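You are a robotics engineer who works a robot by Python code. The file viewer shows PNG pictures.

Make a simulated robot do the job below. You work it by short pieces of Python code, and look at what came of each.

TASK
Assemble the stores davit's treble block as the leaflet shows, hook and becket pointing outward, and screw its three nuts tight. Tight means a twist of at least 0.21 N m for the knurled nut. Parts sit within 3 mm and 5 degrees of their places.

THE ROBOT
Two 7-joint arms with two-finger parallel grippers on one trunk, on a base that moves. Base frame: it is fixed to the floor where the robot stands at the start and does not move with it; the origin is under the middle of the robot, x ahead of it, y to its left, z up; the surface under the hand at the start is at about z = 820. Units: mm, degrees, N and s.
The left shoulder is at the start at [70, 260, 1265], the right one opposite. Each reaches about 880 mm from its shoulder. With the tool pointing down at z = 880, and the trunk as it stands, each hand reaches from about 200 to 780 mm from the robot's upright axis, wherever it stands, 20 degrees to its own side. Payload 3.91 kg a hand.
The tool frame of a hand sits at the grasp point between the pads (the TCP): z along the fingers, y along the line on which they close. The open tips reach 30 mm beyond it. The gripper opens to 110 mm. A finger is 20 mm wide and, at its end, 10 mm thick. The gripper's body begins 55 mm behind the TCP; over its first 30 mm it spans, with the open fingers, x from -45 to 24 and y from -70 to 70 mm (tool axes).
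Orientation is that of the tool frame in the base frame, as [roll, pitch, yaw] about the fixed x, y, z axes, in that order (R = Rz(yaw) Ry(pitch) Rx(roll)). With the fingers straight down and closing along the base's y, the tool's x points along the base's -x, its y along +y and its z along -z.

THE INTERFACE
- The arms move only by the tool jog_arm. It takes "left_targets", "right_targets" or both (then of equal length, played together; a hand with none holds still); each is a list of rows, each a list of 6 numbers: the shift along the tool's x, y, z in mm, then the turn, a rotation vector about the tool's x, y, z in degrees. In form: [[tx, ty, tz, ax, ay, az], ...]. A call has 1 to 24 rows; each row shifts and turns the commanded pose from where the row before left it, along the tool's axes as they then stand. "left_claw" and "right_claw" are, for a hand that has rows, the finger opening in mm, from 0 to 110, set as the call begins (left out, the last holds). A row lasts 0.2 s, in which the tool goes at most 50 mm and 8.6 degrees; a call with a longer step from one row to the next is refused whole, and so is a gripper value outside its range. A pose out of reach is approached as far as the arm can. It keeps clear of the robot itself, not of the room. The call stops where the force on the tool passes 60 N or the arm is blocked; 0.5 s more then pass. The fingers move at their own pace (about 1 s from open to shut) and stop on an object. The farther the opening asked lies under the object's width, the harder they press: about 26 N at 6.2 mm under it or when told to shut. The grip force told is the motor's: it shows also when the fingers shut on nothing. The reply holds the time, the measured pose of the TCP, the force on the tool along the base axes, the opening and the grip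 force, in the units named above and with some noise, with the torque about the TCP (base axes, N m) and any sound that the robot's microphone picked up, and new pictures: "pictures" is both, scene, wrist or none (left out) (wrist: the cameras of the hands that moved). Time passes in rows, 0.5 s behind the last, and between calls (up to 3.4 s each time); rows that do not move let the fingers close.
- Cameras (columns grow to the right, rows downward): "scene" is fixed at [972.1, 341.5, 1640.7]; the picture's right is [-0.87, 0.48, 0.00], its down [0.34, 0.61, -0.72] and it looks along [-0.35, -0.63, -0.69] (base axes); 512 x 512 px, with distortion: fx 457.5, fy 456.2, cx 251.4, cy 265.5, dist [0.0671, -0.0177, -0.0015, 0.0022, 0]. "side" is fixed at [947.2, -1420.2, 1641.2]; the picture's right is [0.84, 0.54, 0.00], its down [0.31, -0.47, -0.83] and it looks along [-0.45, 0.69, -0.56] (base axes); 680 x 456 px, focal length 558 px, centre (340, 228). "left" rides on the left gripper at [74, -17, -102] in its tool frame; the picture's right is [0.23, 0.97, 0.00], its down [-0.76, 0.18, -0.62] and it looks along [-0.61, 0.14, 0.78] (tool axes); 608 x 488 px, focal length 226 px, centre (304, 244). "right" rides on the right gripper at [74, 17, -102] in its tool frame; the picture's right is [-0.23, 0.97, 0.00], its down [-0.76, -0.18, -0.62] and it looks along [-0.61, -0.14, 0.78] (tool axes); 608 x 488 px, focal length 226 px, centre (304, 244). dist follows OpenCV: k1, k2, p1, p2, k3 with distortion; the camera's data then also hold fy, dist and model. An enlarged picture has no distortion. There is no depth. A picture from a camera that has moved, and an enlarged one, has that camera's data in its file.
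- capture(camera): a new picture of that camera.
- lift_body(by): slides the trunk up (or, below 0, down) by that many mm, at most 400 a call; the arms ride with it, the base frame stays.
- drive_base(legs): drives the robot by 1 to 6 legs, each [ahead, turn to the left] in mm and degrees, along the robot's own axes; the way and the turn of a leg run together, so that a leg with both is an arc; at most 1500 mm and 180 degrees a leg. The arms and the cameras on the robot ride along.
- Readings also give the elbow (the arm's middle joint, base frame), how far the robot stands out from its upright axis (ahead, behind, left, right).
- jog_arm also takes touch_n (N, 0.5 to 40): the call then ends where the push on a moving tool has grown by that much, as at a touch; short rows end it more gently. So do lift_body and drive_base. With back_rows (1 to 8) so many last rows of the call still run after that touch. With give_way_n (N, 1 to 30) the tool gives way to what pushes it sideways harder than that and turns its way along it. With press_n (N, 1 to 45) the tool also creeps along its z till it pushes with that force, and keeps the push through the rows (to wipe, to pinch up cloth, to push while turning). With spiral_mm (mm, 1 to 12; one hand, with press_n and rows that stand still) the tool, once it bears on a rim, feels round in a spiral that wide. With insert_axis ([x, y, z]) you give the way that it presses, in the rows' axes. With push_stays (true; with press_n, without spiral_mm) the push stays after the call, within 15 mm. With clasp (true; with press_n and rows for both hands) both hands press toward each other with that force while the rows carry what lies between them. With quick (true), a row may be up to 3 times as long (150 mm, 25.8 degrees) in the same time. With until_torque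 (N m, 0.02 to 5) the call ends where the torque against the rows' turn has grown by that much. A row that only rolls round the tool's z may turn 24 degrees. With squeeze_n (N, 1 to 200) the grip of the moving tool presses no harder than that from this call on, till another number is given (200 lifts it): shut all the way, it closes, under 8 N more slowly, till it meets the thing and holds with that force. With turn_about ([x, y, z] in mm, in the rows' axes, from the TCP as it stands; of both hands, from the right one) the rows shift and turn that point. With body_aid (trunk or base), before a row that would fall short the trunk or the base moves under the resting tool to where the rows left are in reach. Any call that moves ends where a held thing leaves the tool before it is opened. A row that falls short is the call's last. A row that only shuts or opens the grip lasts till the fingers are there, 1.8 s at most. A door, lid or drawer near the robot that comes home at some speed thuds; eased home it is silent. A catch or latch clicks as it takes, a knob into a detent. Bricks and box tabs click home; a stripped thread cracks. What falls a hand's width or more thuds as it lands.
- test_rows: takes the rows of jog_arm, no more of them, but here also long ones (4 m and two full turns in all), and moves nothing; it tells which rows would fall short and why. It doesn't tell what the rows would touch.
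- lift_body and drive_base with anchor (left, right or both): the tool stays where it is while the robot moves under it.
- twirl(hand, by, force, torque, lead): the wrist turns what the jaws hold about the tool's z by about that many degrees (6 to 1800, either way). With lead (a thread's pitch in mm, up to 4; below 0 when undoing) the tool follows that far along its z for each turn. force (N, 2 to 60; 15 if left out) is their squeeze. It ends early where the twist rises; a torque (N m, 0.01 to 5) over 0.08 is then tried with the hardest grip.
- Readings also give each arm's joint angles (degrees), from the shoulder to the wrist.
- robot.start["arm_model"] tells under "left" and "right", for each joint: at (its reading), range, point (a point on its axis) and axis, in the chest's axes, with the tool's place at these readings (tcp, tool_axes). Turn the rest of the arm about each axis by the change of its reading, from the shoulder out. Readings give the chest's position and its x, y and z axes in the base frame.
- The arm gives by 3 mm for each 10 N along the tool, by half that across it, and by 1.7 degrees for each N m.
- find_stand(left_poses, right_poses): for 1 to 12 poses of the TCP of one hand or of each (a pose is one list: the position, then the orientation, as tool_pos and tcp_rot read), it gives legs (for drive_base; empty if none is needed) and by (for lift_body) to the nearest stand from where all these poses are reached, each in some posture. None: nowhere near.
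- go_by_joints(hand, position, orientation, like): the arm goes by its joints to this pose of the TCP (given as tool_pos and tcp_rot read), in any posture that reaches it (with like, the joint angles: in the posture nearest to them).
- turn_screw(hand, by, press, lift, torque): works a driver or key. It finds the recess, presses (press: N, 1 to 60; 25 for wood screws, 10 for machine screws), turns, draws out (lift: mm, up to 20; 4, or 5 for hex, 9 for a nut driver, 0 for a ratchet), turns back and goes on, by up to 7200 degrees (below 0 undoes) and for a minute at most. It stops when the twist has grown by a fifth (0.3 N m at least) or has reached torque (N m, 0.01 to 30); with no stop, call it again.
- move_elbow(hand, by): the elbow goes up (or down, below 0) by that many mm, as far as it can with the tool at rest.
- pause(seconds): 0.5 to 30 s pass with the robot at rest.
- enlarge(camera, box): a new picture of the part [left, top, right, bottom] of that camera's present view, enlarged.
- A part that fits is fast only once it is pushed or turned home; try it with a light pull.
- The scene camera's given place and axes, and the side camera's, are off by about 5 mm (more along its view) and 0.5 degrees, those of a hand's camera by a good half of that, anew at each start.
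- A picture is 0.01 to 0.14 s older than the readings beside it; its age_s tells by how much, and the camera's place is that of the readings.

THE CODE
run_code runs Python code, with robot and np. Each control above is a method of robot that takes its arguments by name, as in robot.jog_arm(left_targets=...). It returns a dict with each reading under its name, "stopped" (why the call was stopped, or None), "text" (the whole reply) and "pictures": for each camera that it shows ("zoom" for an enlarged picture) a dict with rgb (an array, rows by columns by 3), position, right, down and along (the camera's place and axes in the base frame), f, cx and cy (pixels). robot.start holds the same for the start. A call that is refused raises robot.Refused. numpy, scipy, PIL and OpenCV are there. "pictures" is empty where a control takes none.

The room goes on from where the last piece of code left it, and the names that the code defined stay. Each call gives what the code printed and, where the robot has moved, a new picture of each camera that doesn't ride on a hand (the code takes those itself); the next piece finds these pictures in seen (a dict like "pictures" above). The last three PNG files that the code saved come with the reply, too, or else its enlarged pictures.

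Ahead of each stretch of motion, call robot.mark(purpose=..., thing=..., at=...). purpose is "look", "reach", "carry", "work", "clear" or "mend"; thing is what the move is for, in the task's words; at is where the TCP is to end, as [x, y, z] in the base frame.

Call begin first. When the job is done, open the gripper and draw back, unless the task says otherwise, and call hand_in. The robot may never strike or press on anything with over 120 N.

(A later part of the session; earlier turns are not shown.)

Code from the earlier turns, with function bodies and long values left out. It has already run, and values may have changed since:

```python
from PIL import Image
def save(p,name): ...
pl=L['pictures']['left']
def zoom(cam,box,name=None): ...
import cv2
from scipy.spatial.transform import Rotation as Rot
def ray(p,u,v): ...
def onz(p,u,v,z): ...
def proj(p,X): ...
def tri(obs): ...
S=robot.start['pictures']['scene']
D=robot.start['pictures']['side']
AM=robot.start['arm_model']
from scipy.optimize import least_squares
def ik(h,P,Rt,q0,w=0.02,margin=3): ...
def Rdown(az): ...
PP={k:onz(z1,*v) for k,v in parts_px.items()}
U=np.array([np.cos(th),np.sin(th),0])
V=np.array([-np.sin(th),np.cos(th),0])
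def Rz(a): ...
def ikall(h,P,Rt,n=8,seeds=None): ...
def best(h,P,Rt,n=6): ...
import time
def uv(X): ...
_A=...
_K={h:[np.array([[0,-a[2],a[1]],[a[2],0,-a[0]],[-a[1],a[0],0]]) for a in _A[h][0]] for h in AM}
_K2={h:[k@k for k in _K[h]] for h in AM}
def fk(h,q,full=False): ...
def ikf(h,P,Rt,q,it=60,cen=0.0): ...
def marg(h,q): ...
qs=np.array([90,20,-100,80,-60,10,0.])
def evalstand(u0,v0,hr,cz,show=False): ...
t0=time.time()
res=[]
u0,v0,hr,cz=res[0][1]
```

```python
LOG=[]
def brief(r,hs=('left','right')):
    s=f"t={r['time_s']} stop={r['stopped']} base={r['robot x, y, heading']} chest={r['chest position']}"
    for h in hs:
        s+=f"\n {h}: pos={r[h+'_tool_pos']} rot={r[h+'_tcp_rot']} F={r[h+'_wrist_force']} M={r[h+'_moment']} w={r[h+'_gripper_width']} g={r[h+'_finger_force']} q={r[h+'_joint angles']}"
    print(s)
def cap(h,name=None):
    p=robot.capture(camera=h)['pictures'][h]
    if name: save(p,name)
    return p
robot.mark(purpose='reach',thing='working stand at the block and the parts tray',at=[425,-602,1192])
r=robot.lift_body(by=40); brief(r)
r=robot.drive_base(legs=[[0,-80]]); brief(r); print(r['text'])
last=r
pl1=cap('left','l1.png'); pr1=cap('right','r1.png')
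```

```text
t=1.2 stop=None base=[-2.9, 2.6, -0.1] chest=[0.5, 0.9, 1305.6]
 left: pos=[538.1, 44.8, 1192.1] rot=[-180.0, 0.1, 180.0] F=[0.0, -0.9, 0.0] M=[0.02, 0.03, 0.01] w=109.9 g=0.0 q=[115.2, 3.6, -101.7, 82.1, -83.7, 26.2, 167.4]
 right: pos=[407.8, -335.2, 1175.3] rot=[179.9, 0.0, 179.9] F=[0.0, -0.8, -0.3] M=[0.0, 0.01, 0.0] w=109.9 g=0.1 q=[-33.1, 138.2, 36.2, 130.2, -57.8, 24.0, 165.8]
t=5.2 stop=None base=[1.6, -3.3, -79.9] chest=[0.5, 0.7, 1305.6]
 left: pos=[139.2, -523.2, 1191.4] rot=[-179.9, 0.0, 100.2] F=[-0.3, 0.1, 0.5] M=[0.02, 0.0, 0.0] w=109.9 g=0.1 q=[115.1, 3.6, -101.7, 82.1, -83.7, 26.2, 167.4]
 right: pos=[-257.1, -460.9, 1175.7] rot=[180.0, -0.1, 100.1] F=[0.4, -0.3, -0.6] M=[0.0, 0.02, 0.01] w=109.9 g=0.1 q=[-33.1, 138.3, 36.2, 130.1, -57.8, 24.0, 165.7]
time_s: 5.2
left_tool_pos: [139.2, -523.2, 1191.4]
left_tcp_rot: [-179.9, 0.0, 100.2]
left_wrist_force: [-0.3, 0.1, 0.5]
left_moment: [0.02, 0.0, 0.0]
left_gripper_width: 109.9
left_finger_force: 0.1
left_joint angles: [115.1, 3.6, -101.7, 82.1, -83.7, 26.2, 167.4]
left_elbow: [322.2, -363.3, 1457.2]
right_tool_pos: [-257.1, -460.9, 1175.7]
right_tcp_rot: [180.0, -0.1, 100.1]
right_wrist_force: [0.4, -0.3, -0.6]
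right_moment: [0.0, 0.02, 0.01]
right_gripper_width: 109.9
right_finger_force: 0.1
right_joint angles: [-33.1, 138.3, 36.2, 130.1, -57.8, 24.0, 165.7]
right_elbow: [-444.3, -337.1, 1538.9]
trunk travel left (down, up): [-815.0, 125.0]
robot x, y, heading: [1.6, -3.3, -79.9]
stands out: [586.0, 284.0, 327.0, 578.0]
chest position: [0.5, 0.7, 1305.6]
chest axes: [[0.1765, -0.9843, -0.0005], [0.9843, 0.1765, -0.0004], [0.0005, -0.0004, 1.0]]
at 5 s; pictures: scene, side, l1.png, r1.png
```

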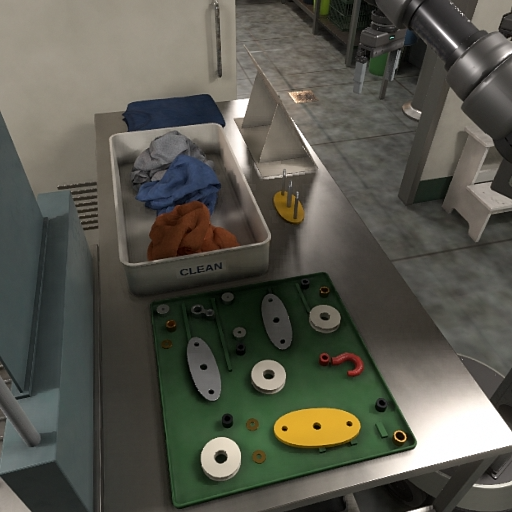

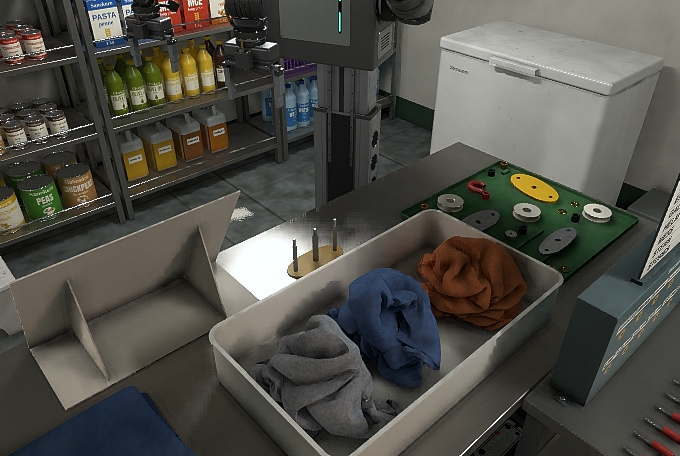

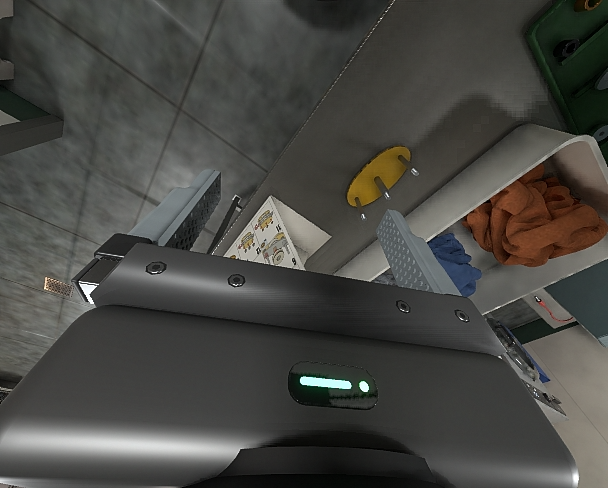

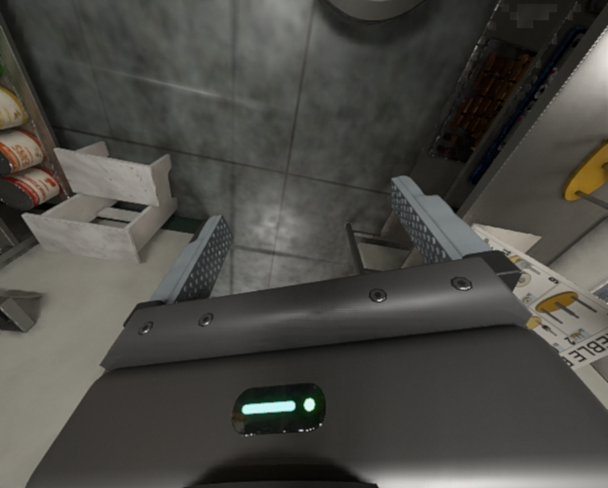

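```python
print('shelf edge',[uv(onz(pr1,*q,z)) for q in [(432,148),(497,5)] for z in (200,300)], 'wall',onz(S,403,197,0))
r=robot.drive_base(legs=[[226,0],[0,31]]); brief(r); last=r
pl2=cap('left','l2.png'); pr2=cap('right','r2.png')
```

```text
shelf edge [array([ 473.6, -620.8,  200. ]), array([ 415.2, -603.5,  300. ]), array([ 444.3, -166.3,  200. ]), array([ 388.7, -191.2,  300. ])] wall [ -942.5 -1225.7     0. ]
t=9.1 stop=None base=[40.0, -227.4, -48.5] chest=[40.7, -224.7, 1305.2]
 left: pos=[429.6, -600.4, 1191.3] rot=[-179.9, 0.0, 131.3] F=[0.9, -0.5, 0.1] M=[0.02, 0.01, 0.0] w=109.9 g=0.1 q=[115.0, 3.6, -101.6, 82.0, -83.8, 26.1, 167.3]
 right: pos=[55.9, -752.5, 1177.6] rot=[-180.0, -0.1, 131.3] F=[0.5, 0.7, 0.8] M=[0.02, -0.01, 0.0] w=109.9 g=0.1 q=[-33.1, 138.3, 36.2, 130.1, -57.8, 24.0, 165.7]
at 9 s; pictures: scene, side, l2.png, r2.png
```

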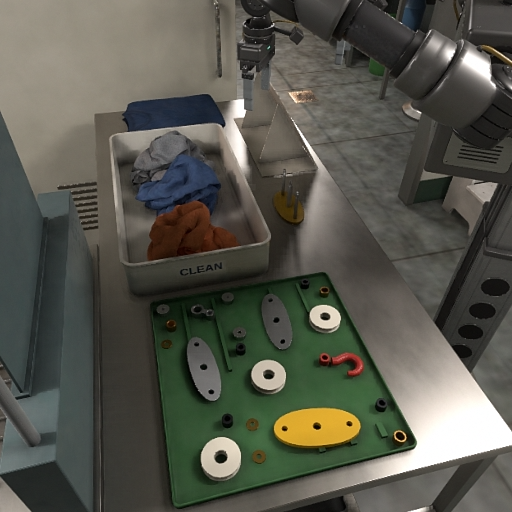

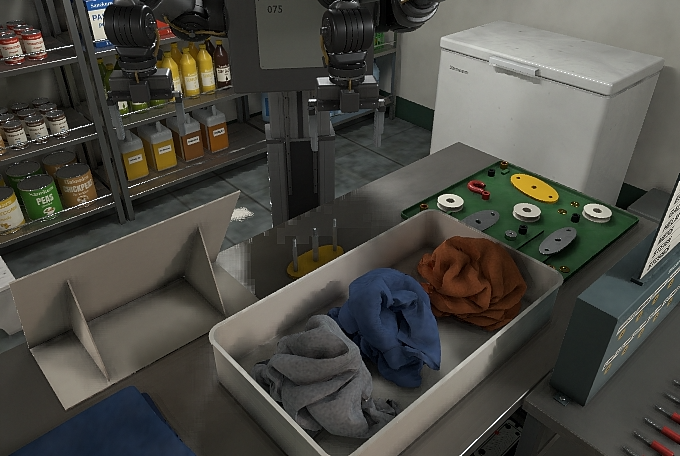

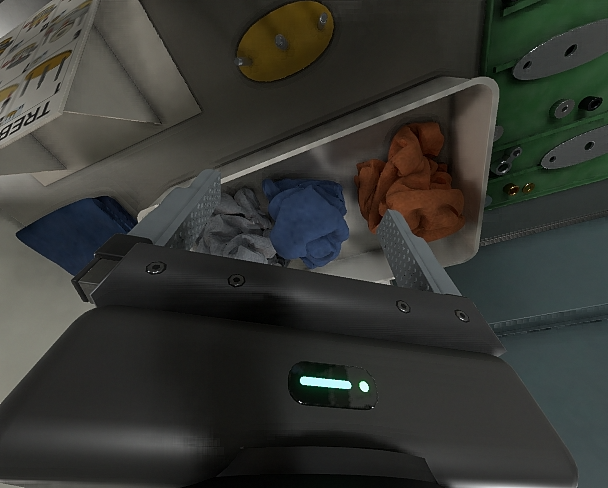

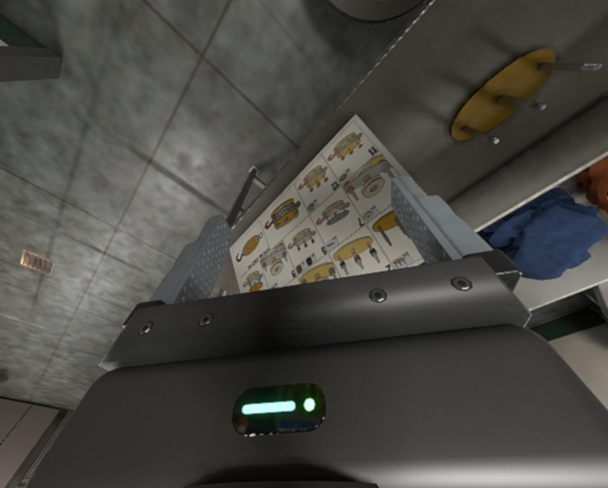

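```python
from scipy.spatial.transform import Slerp
def poseof(r,h):
    return np.array(r[h+'_tool_pos'],float),Rot.from_euler('xyz',r[h+'_tcp_rot'],degrees=True).as_matrix()
CAM={'left':(np.array([74,-17,-102.]),),'right':(np.array([74,17,-102.]),)}
for h,p,rr in (('left',pl2,last),('right',pr2,last)):
    P,Rt=poseof(rr,h); Rc=np.array([p['right'],p['down'],p['along']]).T
    CAM[h]=(Rt.T@(p['position']-P),Rt.T@Rc); print(h,CAM[h][0],np.round(CAM[h][1].T,3).tolist())
def fakecam(h,P,Rt):
    c,Rc=CAM[h]; R=Rt@Rc
    return dict(position=P+Rt@c,right=R[:,0],down=R[:,1],along=R[:,2],f=226.4,cx=304.,cy=244.)
def rows_between(poses):
    rows=[]
    for (P0,R0),(P1,R1) in zip(poses[:-1],poses[1:]):
        rows.append([float(x) for x in np.r_[R0.T@(P1-P0),np.degrees(Rot.from_matrix(R0.T@R1).as_rotvec())]])
    return rows
def line(P0,R0,P1,R1,step=40,dstep=7.5,ease=True,nmin=1):
    d=np.linalg.norm(P1-P0); a=np.degrees(Rot.from_matrix(R0.T@R1).magnitude())
    n=max(nmin,int(np.ceil(max(d/step,a/dstep)*(1.25 if ease else 1))))
    s=np.arange(n+1)/n
    if ease and n>2: s=0.6*s+0.4*(3*s*s-2*s**3)
    rv=Rot.from_matrix(R0.T@R1).as_rotvec()
    return [(P0+(P1-P0)*x,R0@Rot.from_rotvec(rv*x).as_matrix()) for x in s]
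bl,_=tri([(pl1,272,195),(pr2,357,114)]); print('bottom-left',bl,_)
tl,_=tri([(pl2,62,113),(pr1,570,368)]); print('top-left',tl,_)
corn=np.array([bl,bl-420*V,tl-420*V,tl]); cen=corn.mean(0)
P0,R0=poseof(last,'right')
def cost(x):
    P=P0+x[:3]; R=Rot.from_rotvec(np.radians(x[3:])).as_matrix()@R0
    c=fakecam('right',P,R); q=proj(c,corn)
    v=np.r_[np.maximum(0,12-q[:,1]),np.maximum(0,q[:,1]-(205-(q[:,0]-220)*0.17)+8),np.maximum(0,20-q[:,0]),np.maximum(0,q[:,0]-590)]
    n=np.cross(corn[1]-corn[0],corn[3]-corn[0]);n/=np.linalg.norm(n); d=cen-c['position']
    inc=np.degrees(np.arccos(abs(n@d)/np.linalg.norm(d)))
    return np.r_[v,x[:3]*0.04,x[3:]*0.1,inc*0.35,(np.linalg.norm(d)-330)*0.08]
s=least_squares(cost,np.array([-50,-50,0,0,-20,30.]))
Pl=P0+s.x[:3]; Rl=Rot.from_rotvec(np.radians(s.x[3:])).as_matrix()@R0
print(s.x,Pl,Rl[:,2]*100,proj(fakecam('right',Pl,Rl),corn),cost(s.x)[-2:]/[0.35,0.08])
rows=rows_between(line(P0,R0,Pl,Rl)); print(len(rows))
print(robot.test_rows(right_targets=rows)['text'])
```

```text
left [  73.3  -18.7 -102.6] [[0.226, 0.974, -0.002], [-0.762, 0.176, -0.623], [-0.607, 0.142, 0.782]]
right [ 73.2  16.7 -99.8] [[-0.226, 0.974, 0.0], [-0.761, -0.177, -0.624], [-0.608, -0.141, 0.781]]
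bottom-left [ 137.6 -703.8  808.9] [np.float64(1.0103733848857603), np.float64(1.0103733848857739)]
top-left [ 233.6 -820.3 1057.4] [np.float64(51.37812562588476), np.float64(51.37812562588494)]
[-72.7 -95.3  53.9  -7.4 -38.4  49.1] [ -16.8 -847.8 1231.5] [ 59.2  15.4 -79.1] [[329.4  11.2]
 [ 32.7  11.4]
 [ 29.9 230. ]
 [307.4 184.3]] [ 23.9 118.1]
11
every row is in reach
at 9 s; pictures: scene, side
```

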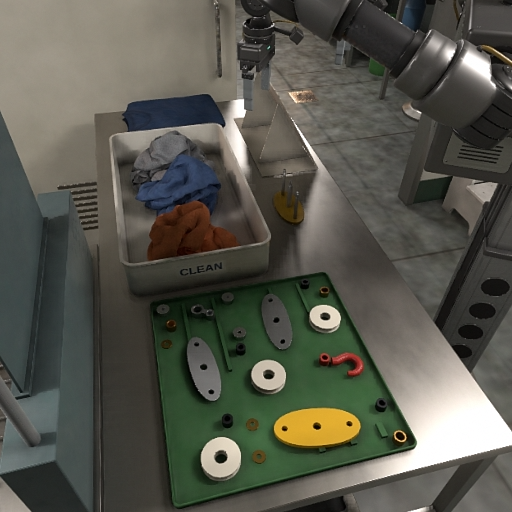

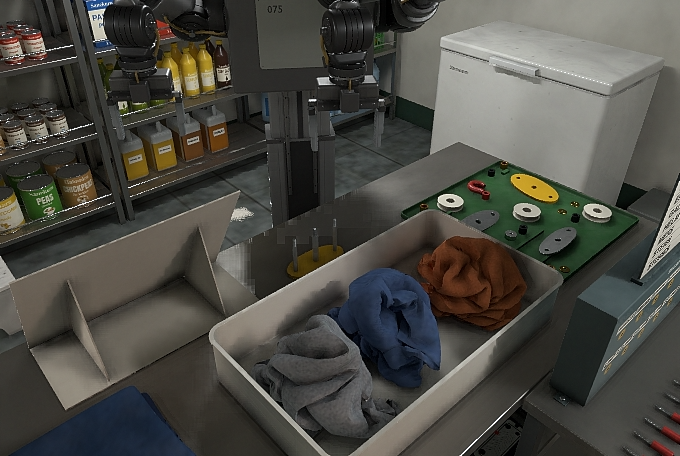

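```python
ps=[robot.capture(camera='right')['pictures']['right'] for i in range(6)]
print(np.array([p['position'] for p in ps])); print(np.array([p['along'] for p in ps])*1000)
tl=np.array([275,-738,1072.]); bl=np.array([141,-702,820.])
corn=np.array([bl,bl-420*V,tl-420*V,tl]); cen=corn.mean(0)
def cost(x):
    P=P0+x[:3]; R=Rot.from_rotvec(np.radians(x[3:])).as_matrix()@R0
    c=fakecam('right',P,R); q=proj(c,corn)
    v=np.r_[np.maximum(0,12-q[:,1]),np.maximum(0,q[:,1]-(205-(q[:,0]-220)*0.17)+8),np.maximum(0,20-q[:,0]),np.maximum(0,q[:,0]-590),0.2*(q[:,0].mean()-304)]
    n=np.cross(corn[1]-corn[0],corn[3]-corn[0]);n/=np.linalg.norm(n); d=cen-c['position']
    inc=np.degrees(np.arccos(abs(n@d)/np.linalg.norm(d)))
    return np.r_[v,x[:3]*0.04,x[3:]*0.1,inc*0.35,(np.linalg.norm(d)-330)*0.08]
s=least_squares(cost,np.array([-50,-50,0,0,-20,30.]))
Pl=P0+s.x[:3]; Rl=Rot.from_rotvec(np.radians(s.x[3:])).as_matrix()@R0
print(s.x,Pl,Rl[:,2]*100,proj(fakecam('right',Pl,Rl),corn),cost(s.x)[-2:]/[0.35,0.08])
rows=rows_between(line(P0,R0,Pl,Rl)); print(len(rows))
print(robot.test_rows(right_targets=rows)['text'])
```

```text
[[  20.3 -686.6 1277.5]
 [  20.3 -686.6 1277.5]
 [  20.3 -686.6 1277.5]
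 [  20.3 -686.6 1277.5]
 [  20.3 -686.6 1277.5]
 [  20.3 -686.6 1277.5]]
[[ 294.1 -549.1 -782.4]
 [ 294.1 -549.1 -782.4]
 [ 294.1 -549.1 -782.4]
 [ 294.1 -549.1 -782.4]
 [ 294.1 -549.1 -782.4]
 [ 294.1 -549.1 -782.4]]
[ -21.3 -160.6  114.    -6.6  -23.8   42.8] [  34.6 -913.1 1291.6] [ 40.5   4.5 -91.3] [[386.8  10.1]
 [150.9  40.4]
 [177.4 205.1]
 [412.3 167.3]] [ 32.  139.7]
9
every row is in reach
at 9 s; pictures: scene, side
```

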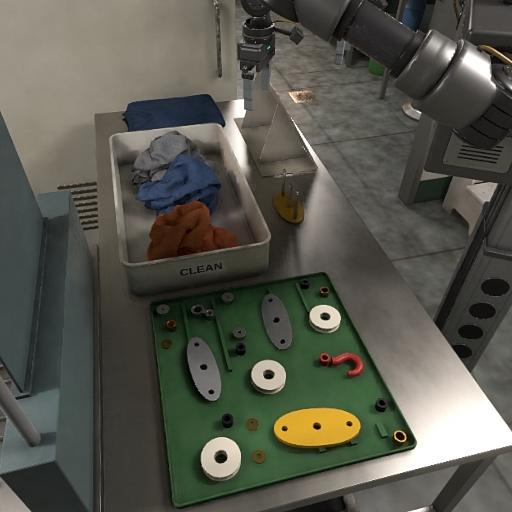

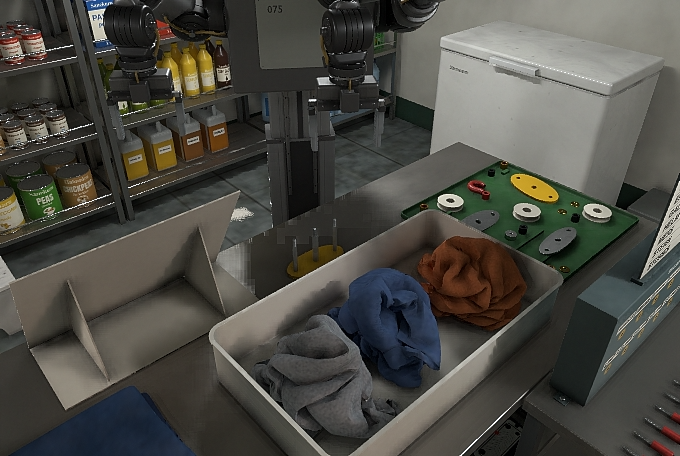

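```python
robot.mark(purpose='look',thing='leaflet',at=[float(x) for x in Pl])
r=robot.jog_arm(right_targets=rows); brief(r); last=r
pr3=cap('right','r3.png')
print(pr3['position'])
zl=zoom('right',[140,0,430,220])
Image.fromarray(zl['rgb']).rotate(180).resize((1216,976),Image.LANCZOS).save('leaf.png')
```

```text
t=11.4 stop=None base=[40.0, -227.4, -48.5] chest=[41.8, -225.9, 1305.4]
 left: pos=[428.6, -600.3, 1190.8] rot=[-179.9, 0.0, 131.3] F=[-0.9, 0.0, 0.3] M=[0.01, 0.01, 0.0] w=109.9 g=0.0 q=[115.0, 3.6, -101.6, 82.0, -83.8, 26.1, 167.3]
 right: pos=[35.5, -914.4, 1291.0] rot=[174.9, 23.4, 173.6] F=[-0.2, 1.0, -0.8] M=[-0.02, -0.02, -0.01] w=109.9 g=0.0 q=[-22.7, 128.7, 25.2, 93.3, -56.0, 45.1, 86.6]
[ -72.1 -892.8 1357.4]
at 11 s; pictures: scene, side, r3.png, leaf.png
```

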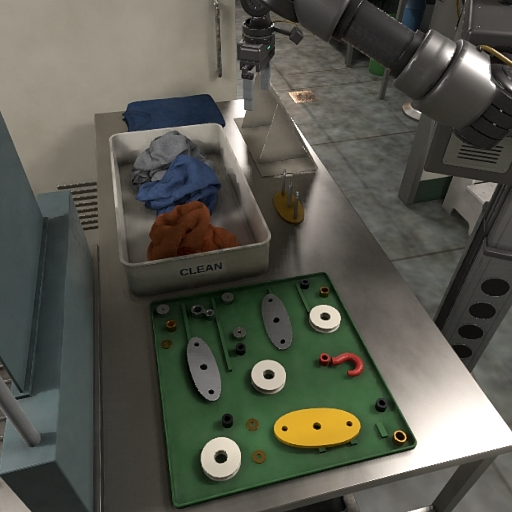

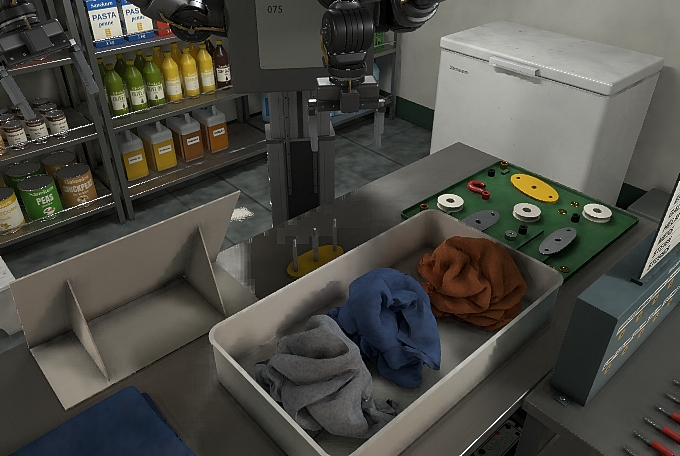

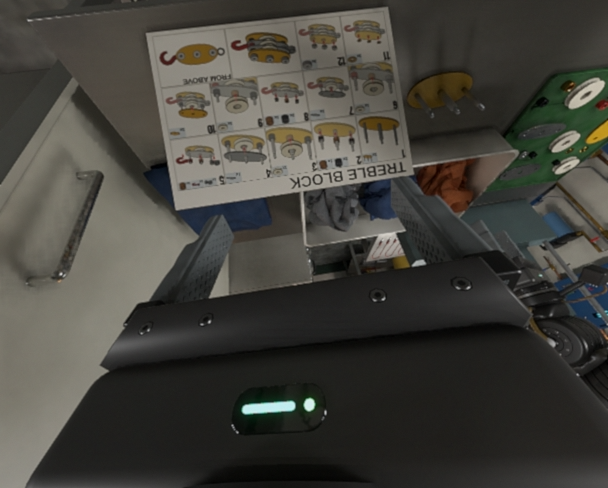

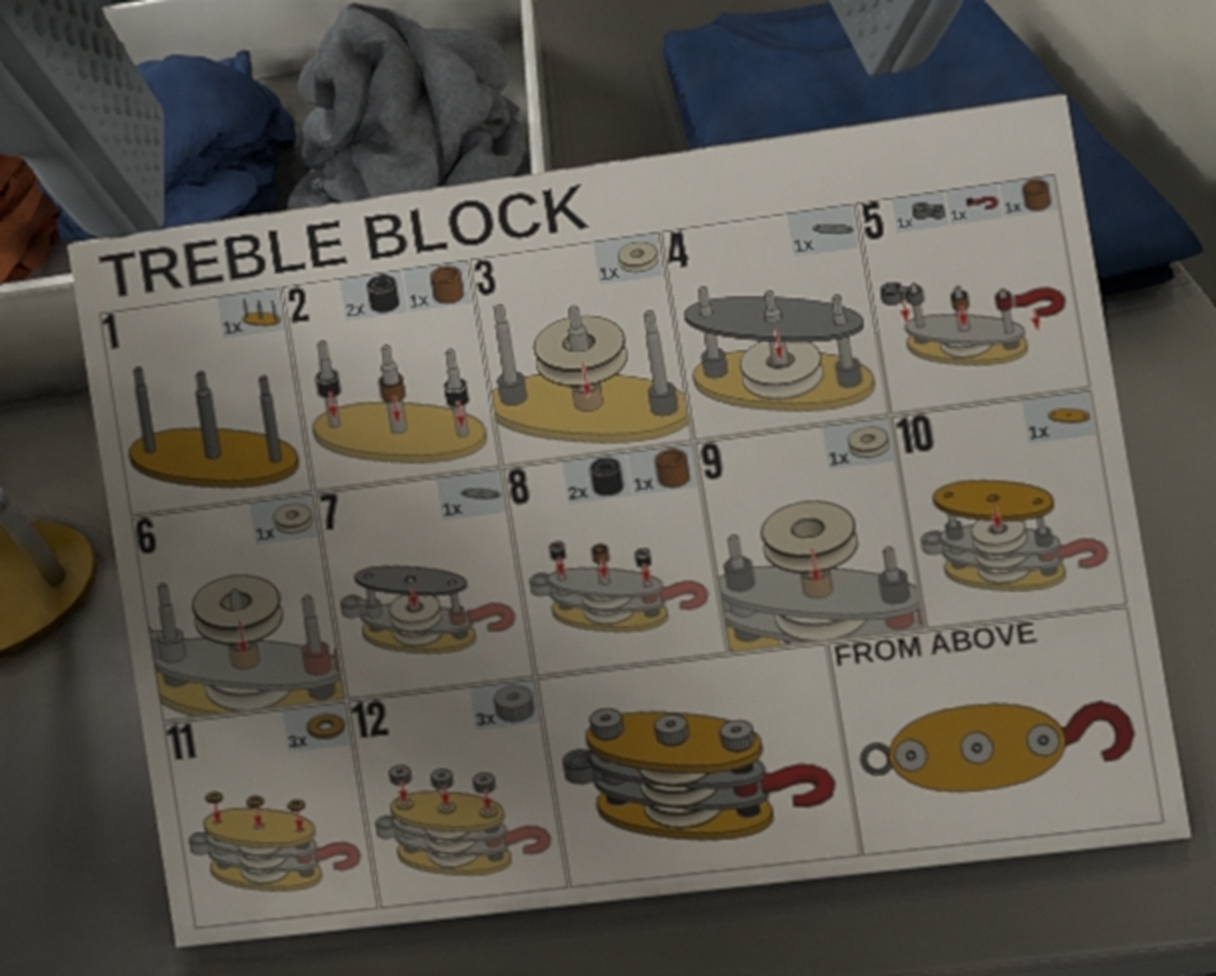

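```python
def zs(cam,box,name,rot=0,scale=2,gain=1.0):
    p=zoom(cam,box)
    im=Image.fromarray(np.clip(p['rgb']*gain,0,255).astype(np.uint8))
    if rot: im=im.rotate(rot,expand=True)
    im.resize((int(im.width*scale),int(im.height*scale)),Image.LANCZOS).save(name); return p
_=zs('right',[150,100,265,192],'a.png',180,2,1.5)
_=zs('right',[148,10,300,110],'b.png',180,2,1.5)
_=zs('right',[255,70,410,180],'c.png',180,2,1.5)
```

```text
at 11 s; pictures: a.png, b.png, c.png
```

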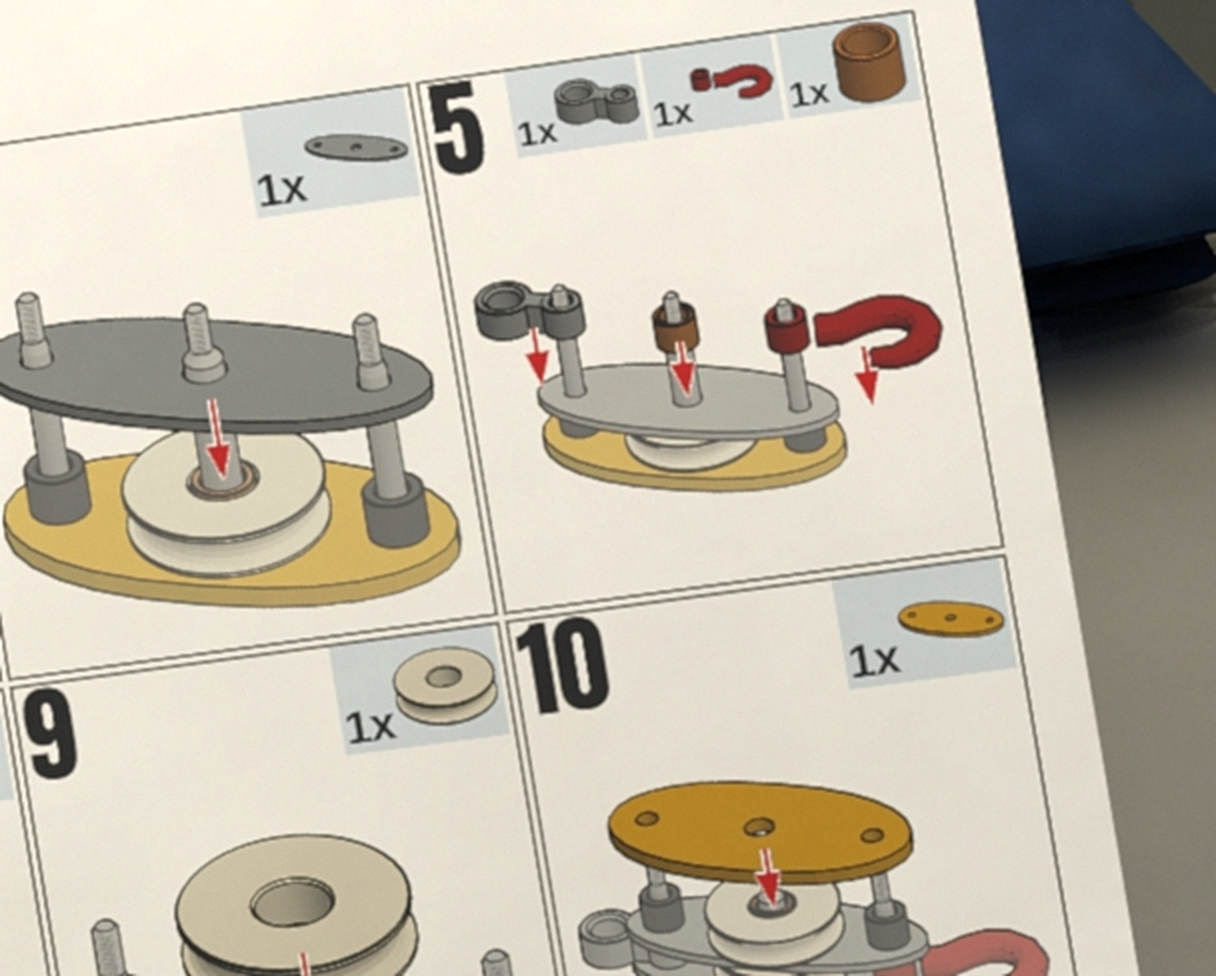

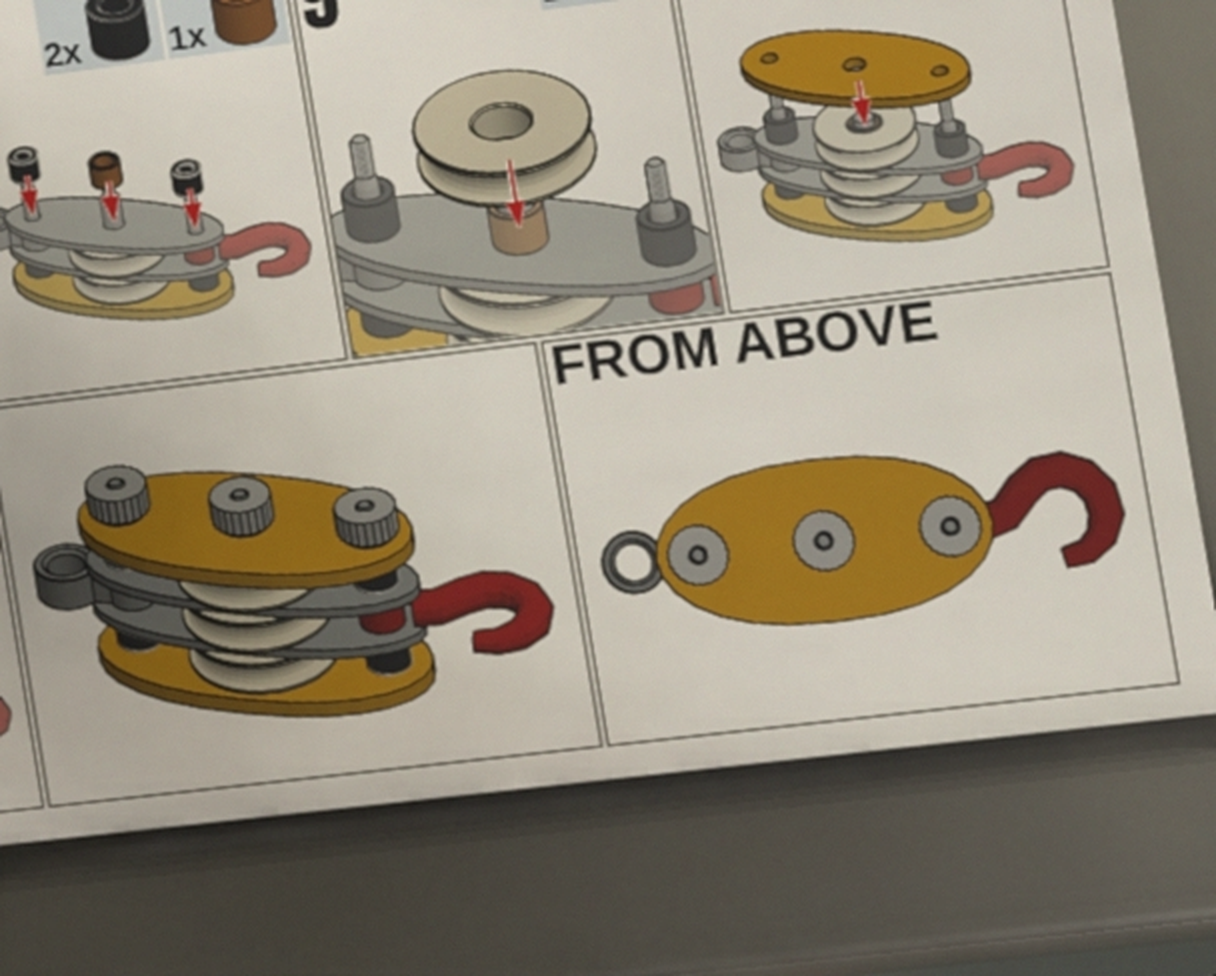

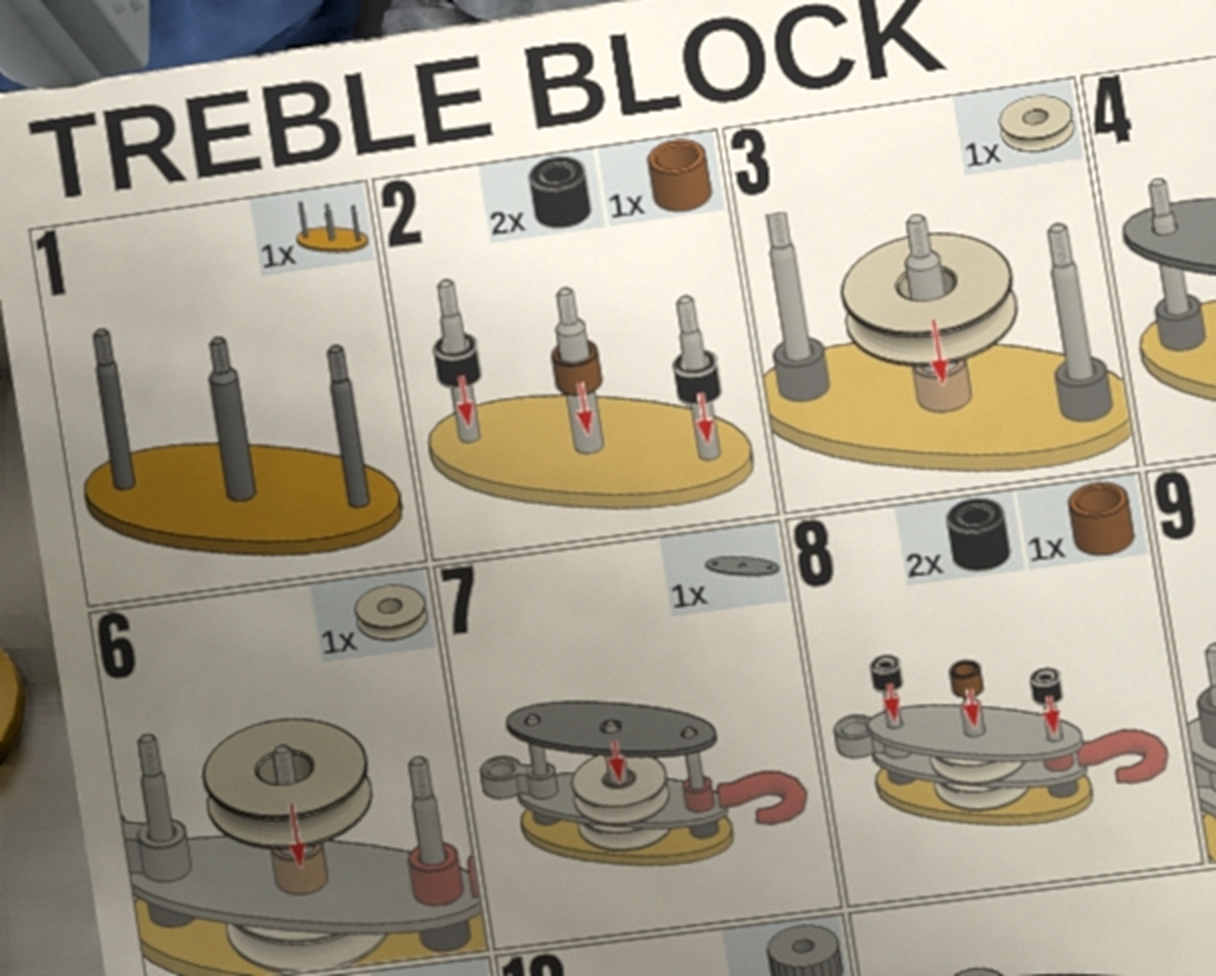

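```python
p=cap('left'); print(p['position'],pl2['position'],p['along']*1000,pl2['along']*1000)
B0=zs('left',[225,0,345,96],'a.png',0,2,1.5)
F0l=zs('left',[160,150,262,232],'b.png',0,1.5,1.3)
F0r=zs('left',[345,190,447,272],'c.png',0,1.5,1.3)
print(B0['f'],B0['cx'],B0['cy'],F0l['f'],F0l['cx'],F0l['cy'],F0r['f'],F0r['cx'],F0r['cy'])
Br0=zoom('right',[400,50,502,132])
```

```text
[ 368.8 -555.8 1295.1] [ 367.3 -557.5 1293.9] [ 507.2 -362.1 -782. ] [ 506.1 -363.  -782.4]
1147.2 400.3 1236.3 1347.4 857.5 559.4 1347.4 -243.5 321.4
at 11 s; pictures: a.png, b.png, c.png
```

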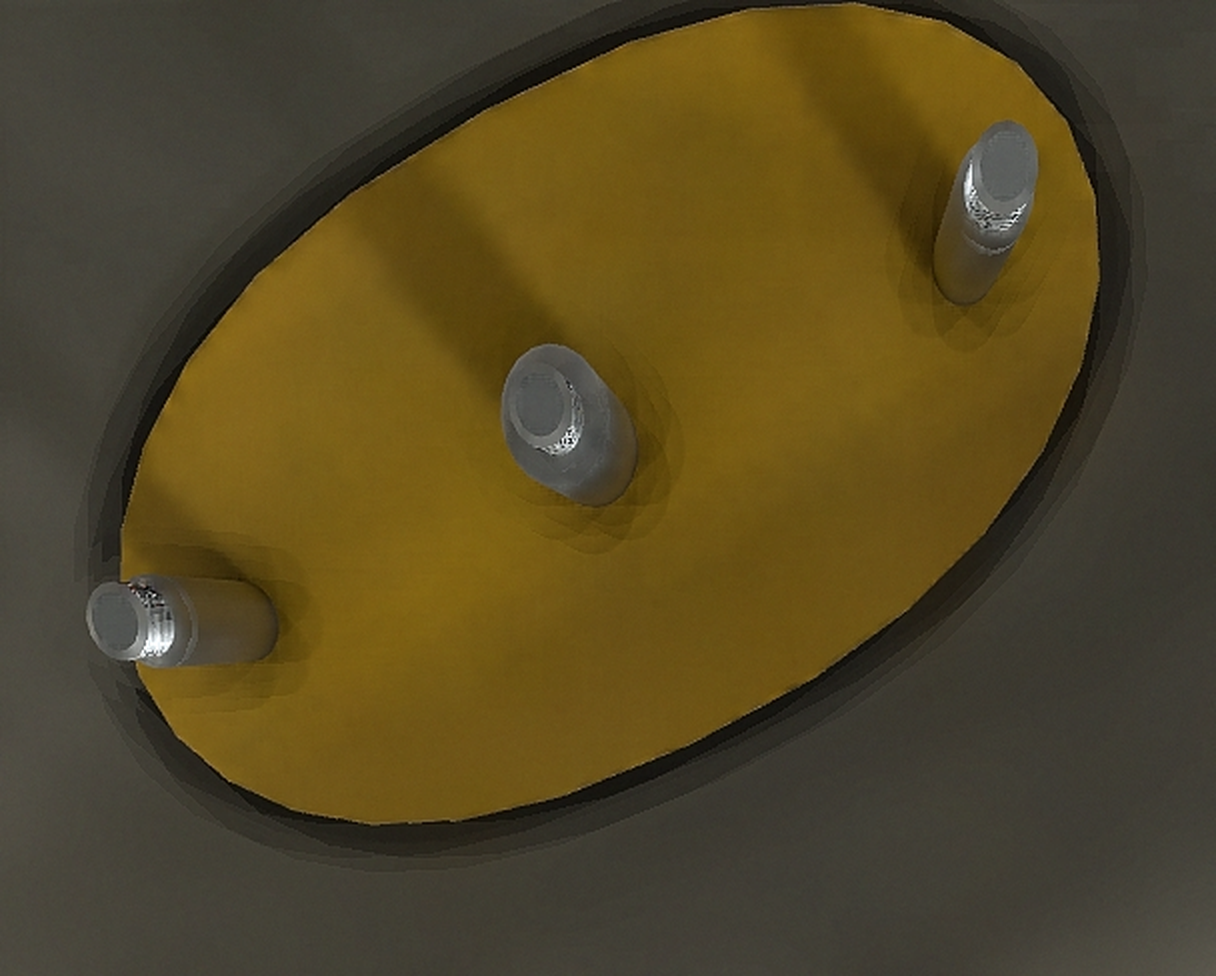

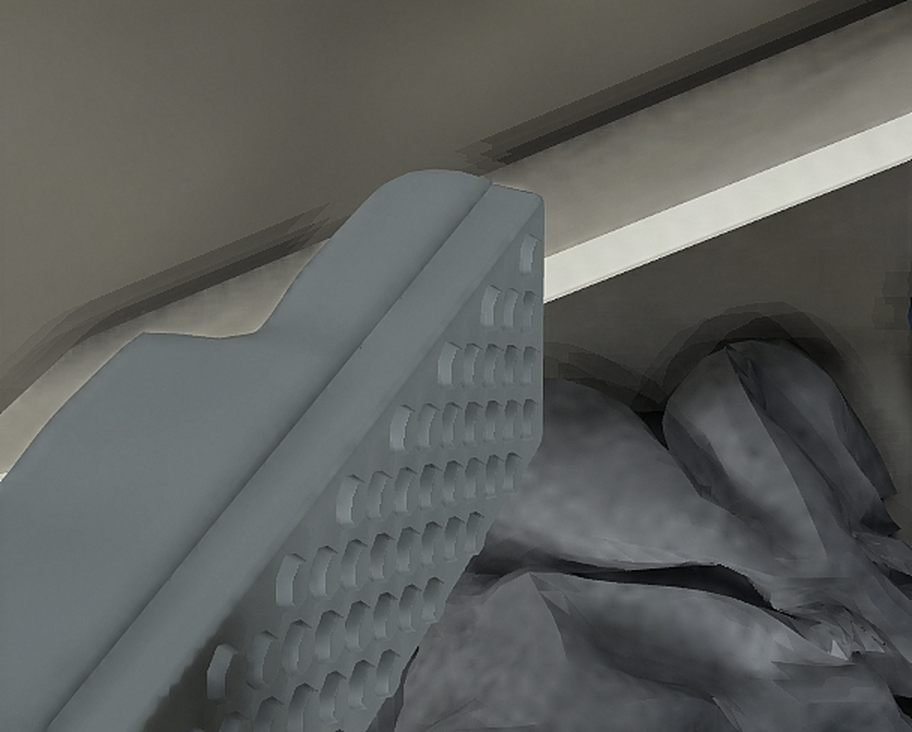

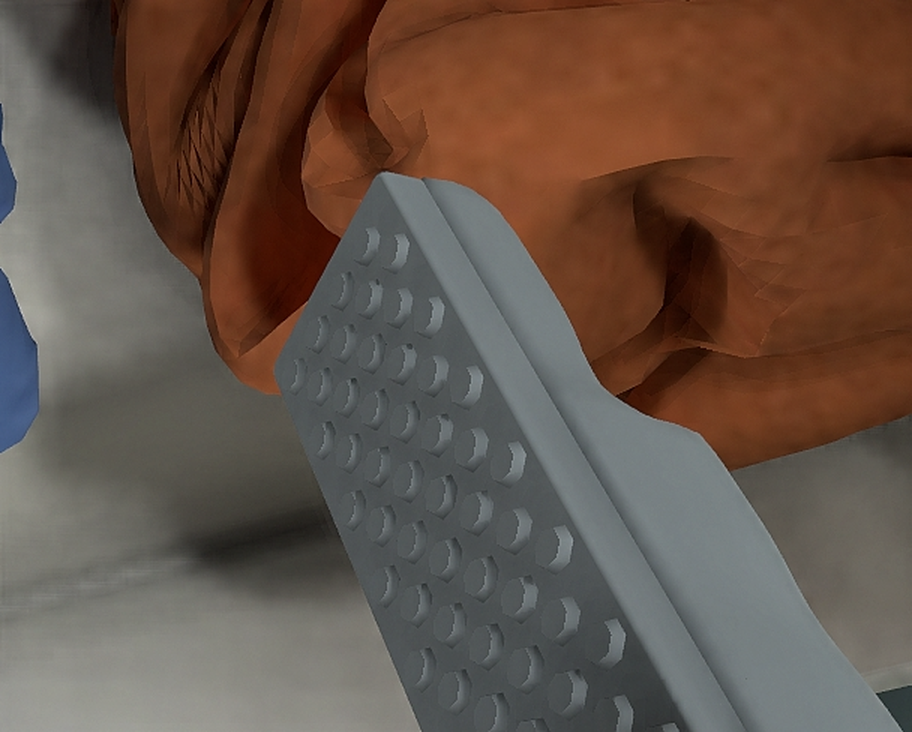

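```python
np.set_printoptions(precision=2,suppress=True,linewidth=160)
g1=cv2.cvtColor(pl2['rgb'],cv2.COLOR_RGB2GRAY).astype(np.float32)[0:160,200:600]; g2=cv2.cvtColor(p['rgb'],cv2.COLOR_RGB2GRAY).astype(np.float32)[0:160,200:600]
print('shift',cv2.phaseCorrelate(g1,g2))
# nominal mount from all readings so far
Rs=[]
for pp,rr in ((pl,robot.start),(p,last)):
    P,Rt=poseof(rr,'left'); Rs.append(Rt.T@np.array([pp['right'],pp['down'],pp['along']]).T)
Rs.append(CAM['left'][1])
RC0=Rot.from_matrix(np.array(Rs)).mean().as_matrix(); C0=np.array([74,-17,-102.]); print(RC0.T*1000)
def toolcam(p,c=None,Rc=None):
    c=CC if c is None else c; Rc=RC if Rc is None else Rc
    return dict(position=c,right=Rc[:,0],down=Rc[:,1],along=Rc[:,2],f=p['f'],cx=p['cx'],cy=p['cy'])
CC=C0.copy(); RC=RC0.copy()
fo=[(F0l,(10,-55,30),(543/1.5,195/1.5)),(F0l,(-10,-55,30),(543/1.5,450/1.5)),(F0r,(10,55,30),(383/1.5,170/1.5)),(F0r,(-10,55,30),(274/1.5,375/1.5))]
for pp,X,q in fo: print(proj(toolcam(pp),X),q, onz(toolcam(pp),*q,30))
s=least_squares(lambda x:np.concatenate([proj(toolcam(pp,C0+x),X)-q for pp,X,q in fo]),np.zeros(3)); print(s.x,s.fun)
print('tips',[onz(B0,q[0]/2,q[1]/2,912) for q in [(115,622),(540,403),(1006,166)]])
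print('bases',[onz(B0,q[0]/2,q[1]/2,828) for q in [(248,618),(598,458),(963,268)]])
```

```text
shift ((0.045114499432173716, -0.1924672401097638), 0.9678021084666252)
[[ 227.21  973.85   -1.36]
 [-761.95  176.9  -623.01]
 [-606.48  142.59  782.21]]
[347.45 163.06] (362.0, 130.0) [ 13.84 -53.58  30.  ]
[347.88 333.39] (362.0, 300.0) [ -5.46 -53.5   30.  ]
[246.48 137.99] (255.33333333333334, 113.33333333333333) [13.15 54.54 30.  ]
[173.12 276.36] (182.66666666666666, 250.0) [-6.07 54.48 30.  ]
[-2.55 -0.74 -2.5 ] [ 0.07  1.43 -0.69  3.73  0.9  -4.45 -0.29 -1.04]
tips [array([ 315.17, -627.04,  912.  ]), array([ 330.89, -568.56,  912.  ]), array([ 346.83, -510.25,  912.  ])]
bases [array([ 315.3 , -625.16,  828.  ]), array([ 332.58, -568.13,  828.  ]), array([ 347.37, -511.14,  828.  ])]
at 11 s; pictures: none, as the robot has not moved
```

```python
def rectify(p,z,ur,vr,s=2.0,off=np.zeros(3)):
    us=np.arange(ur[1],ur[0],-1/s); vs=np.arange(vr[1],vr[0],-1/s)
    uu,vv=np.meshgrid(us,vs,indexing='ij')
    X=uu[...,None]*U+vv[...,None]*V+np.array([0,0,z])-off
    q=proj(p,X.reshape(-1,3)).reshape(*uu.shape,2).astype(np.float32)-0.5
    im=cv2.remap(p['rgb'],q[...,0],q[...,1],cv2.INTER_CUBIC)
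    ok=(q[...,0]>2)&(q[...,0]<p['rgb'].shape[1]-3)&(q[...,1]>2)&(q[...,1]<p['rgb'].shape[0]-3)
    return im,ok
def grid(im,ur,vr,s,step=50):
    im=im.copy()
    for u in range(int(np.ceil(ur[0]/step))*step,int(ur[1]),step):
        y=int((ur[1]-u)*s); cv2.line(im,(0,y),(im.shape[1],y),(255,255,0),1); cv2.putText(im,str(u),(2,y-2),0,0.45,(255,255,255),1)
    for v in range(int(np.ceil(vr[0]/step))*step,int(vr[1]),step):
        x=int((vr[1]-v)*s); cv2.line(im,(x,0),(x,im.shape[0]),(255,255,0),1); cv2.putText(im,str(v),(x+2,12),0,0.45,(255,255,255),1)
    return im
TZ=[zoom('scene',[x,y,x+110,y+110]) for y in (262,332,402) for x in (140,230,315)]
ur=(450,930);vr=(-200,310);mos=None
for t in TZ:
    im,ok=rectify(t,826,ur,vr,2.2)
    if mos is None: mos=np.zeros_like(im)
    mos[ok]=im[ok]
mos=np.clip(mos*1.4,0,255).astype(np.uint8)
Image.fromarray(cv2.addWeighted(mos,0.7,grid(mos,ur,vr,2.2),0.3,0)).save('a.png')
```

```text
at 11 s; pictures: a.png
```

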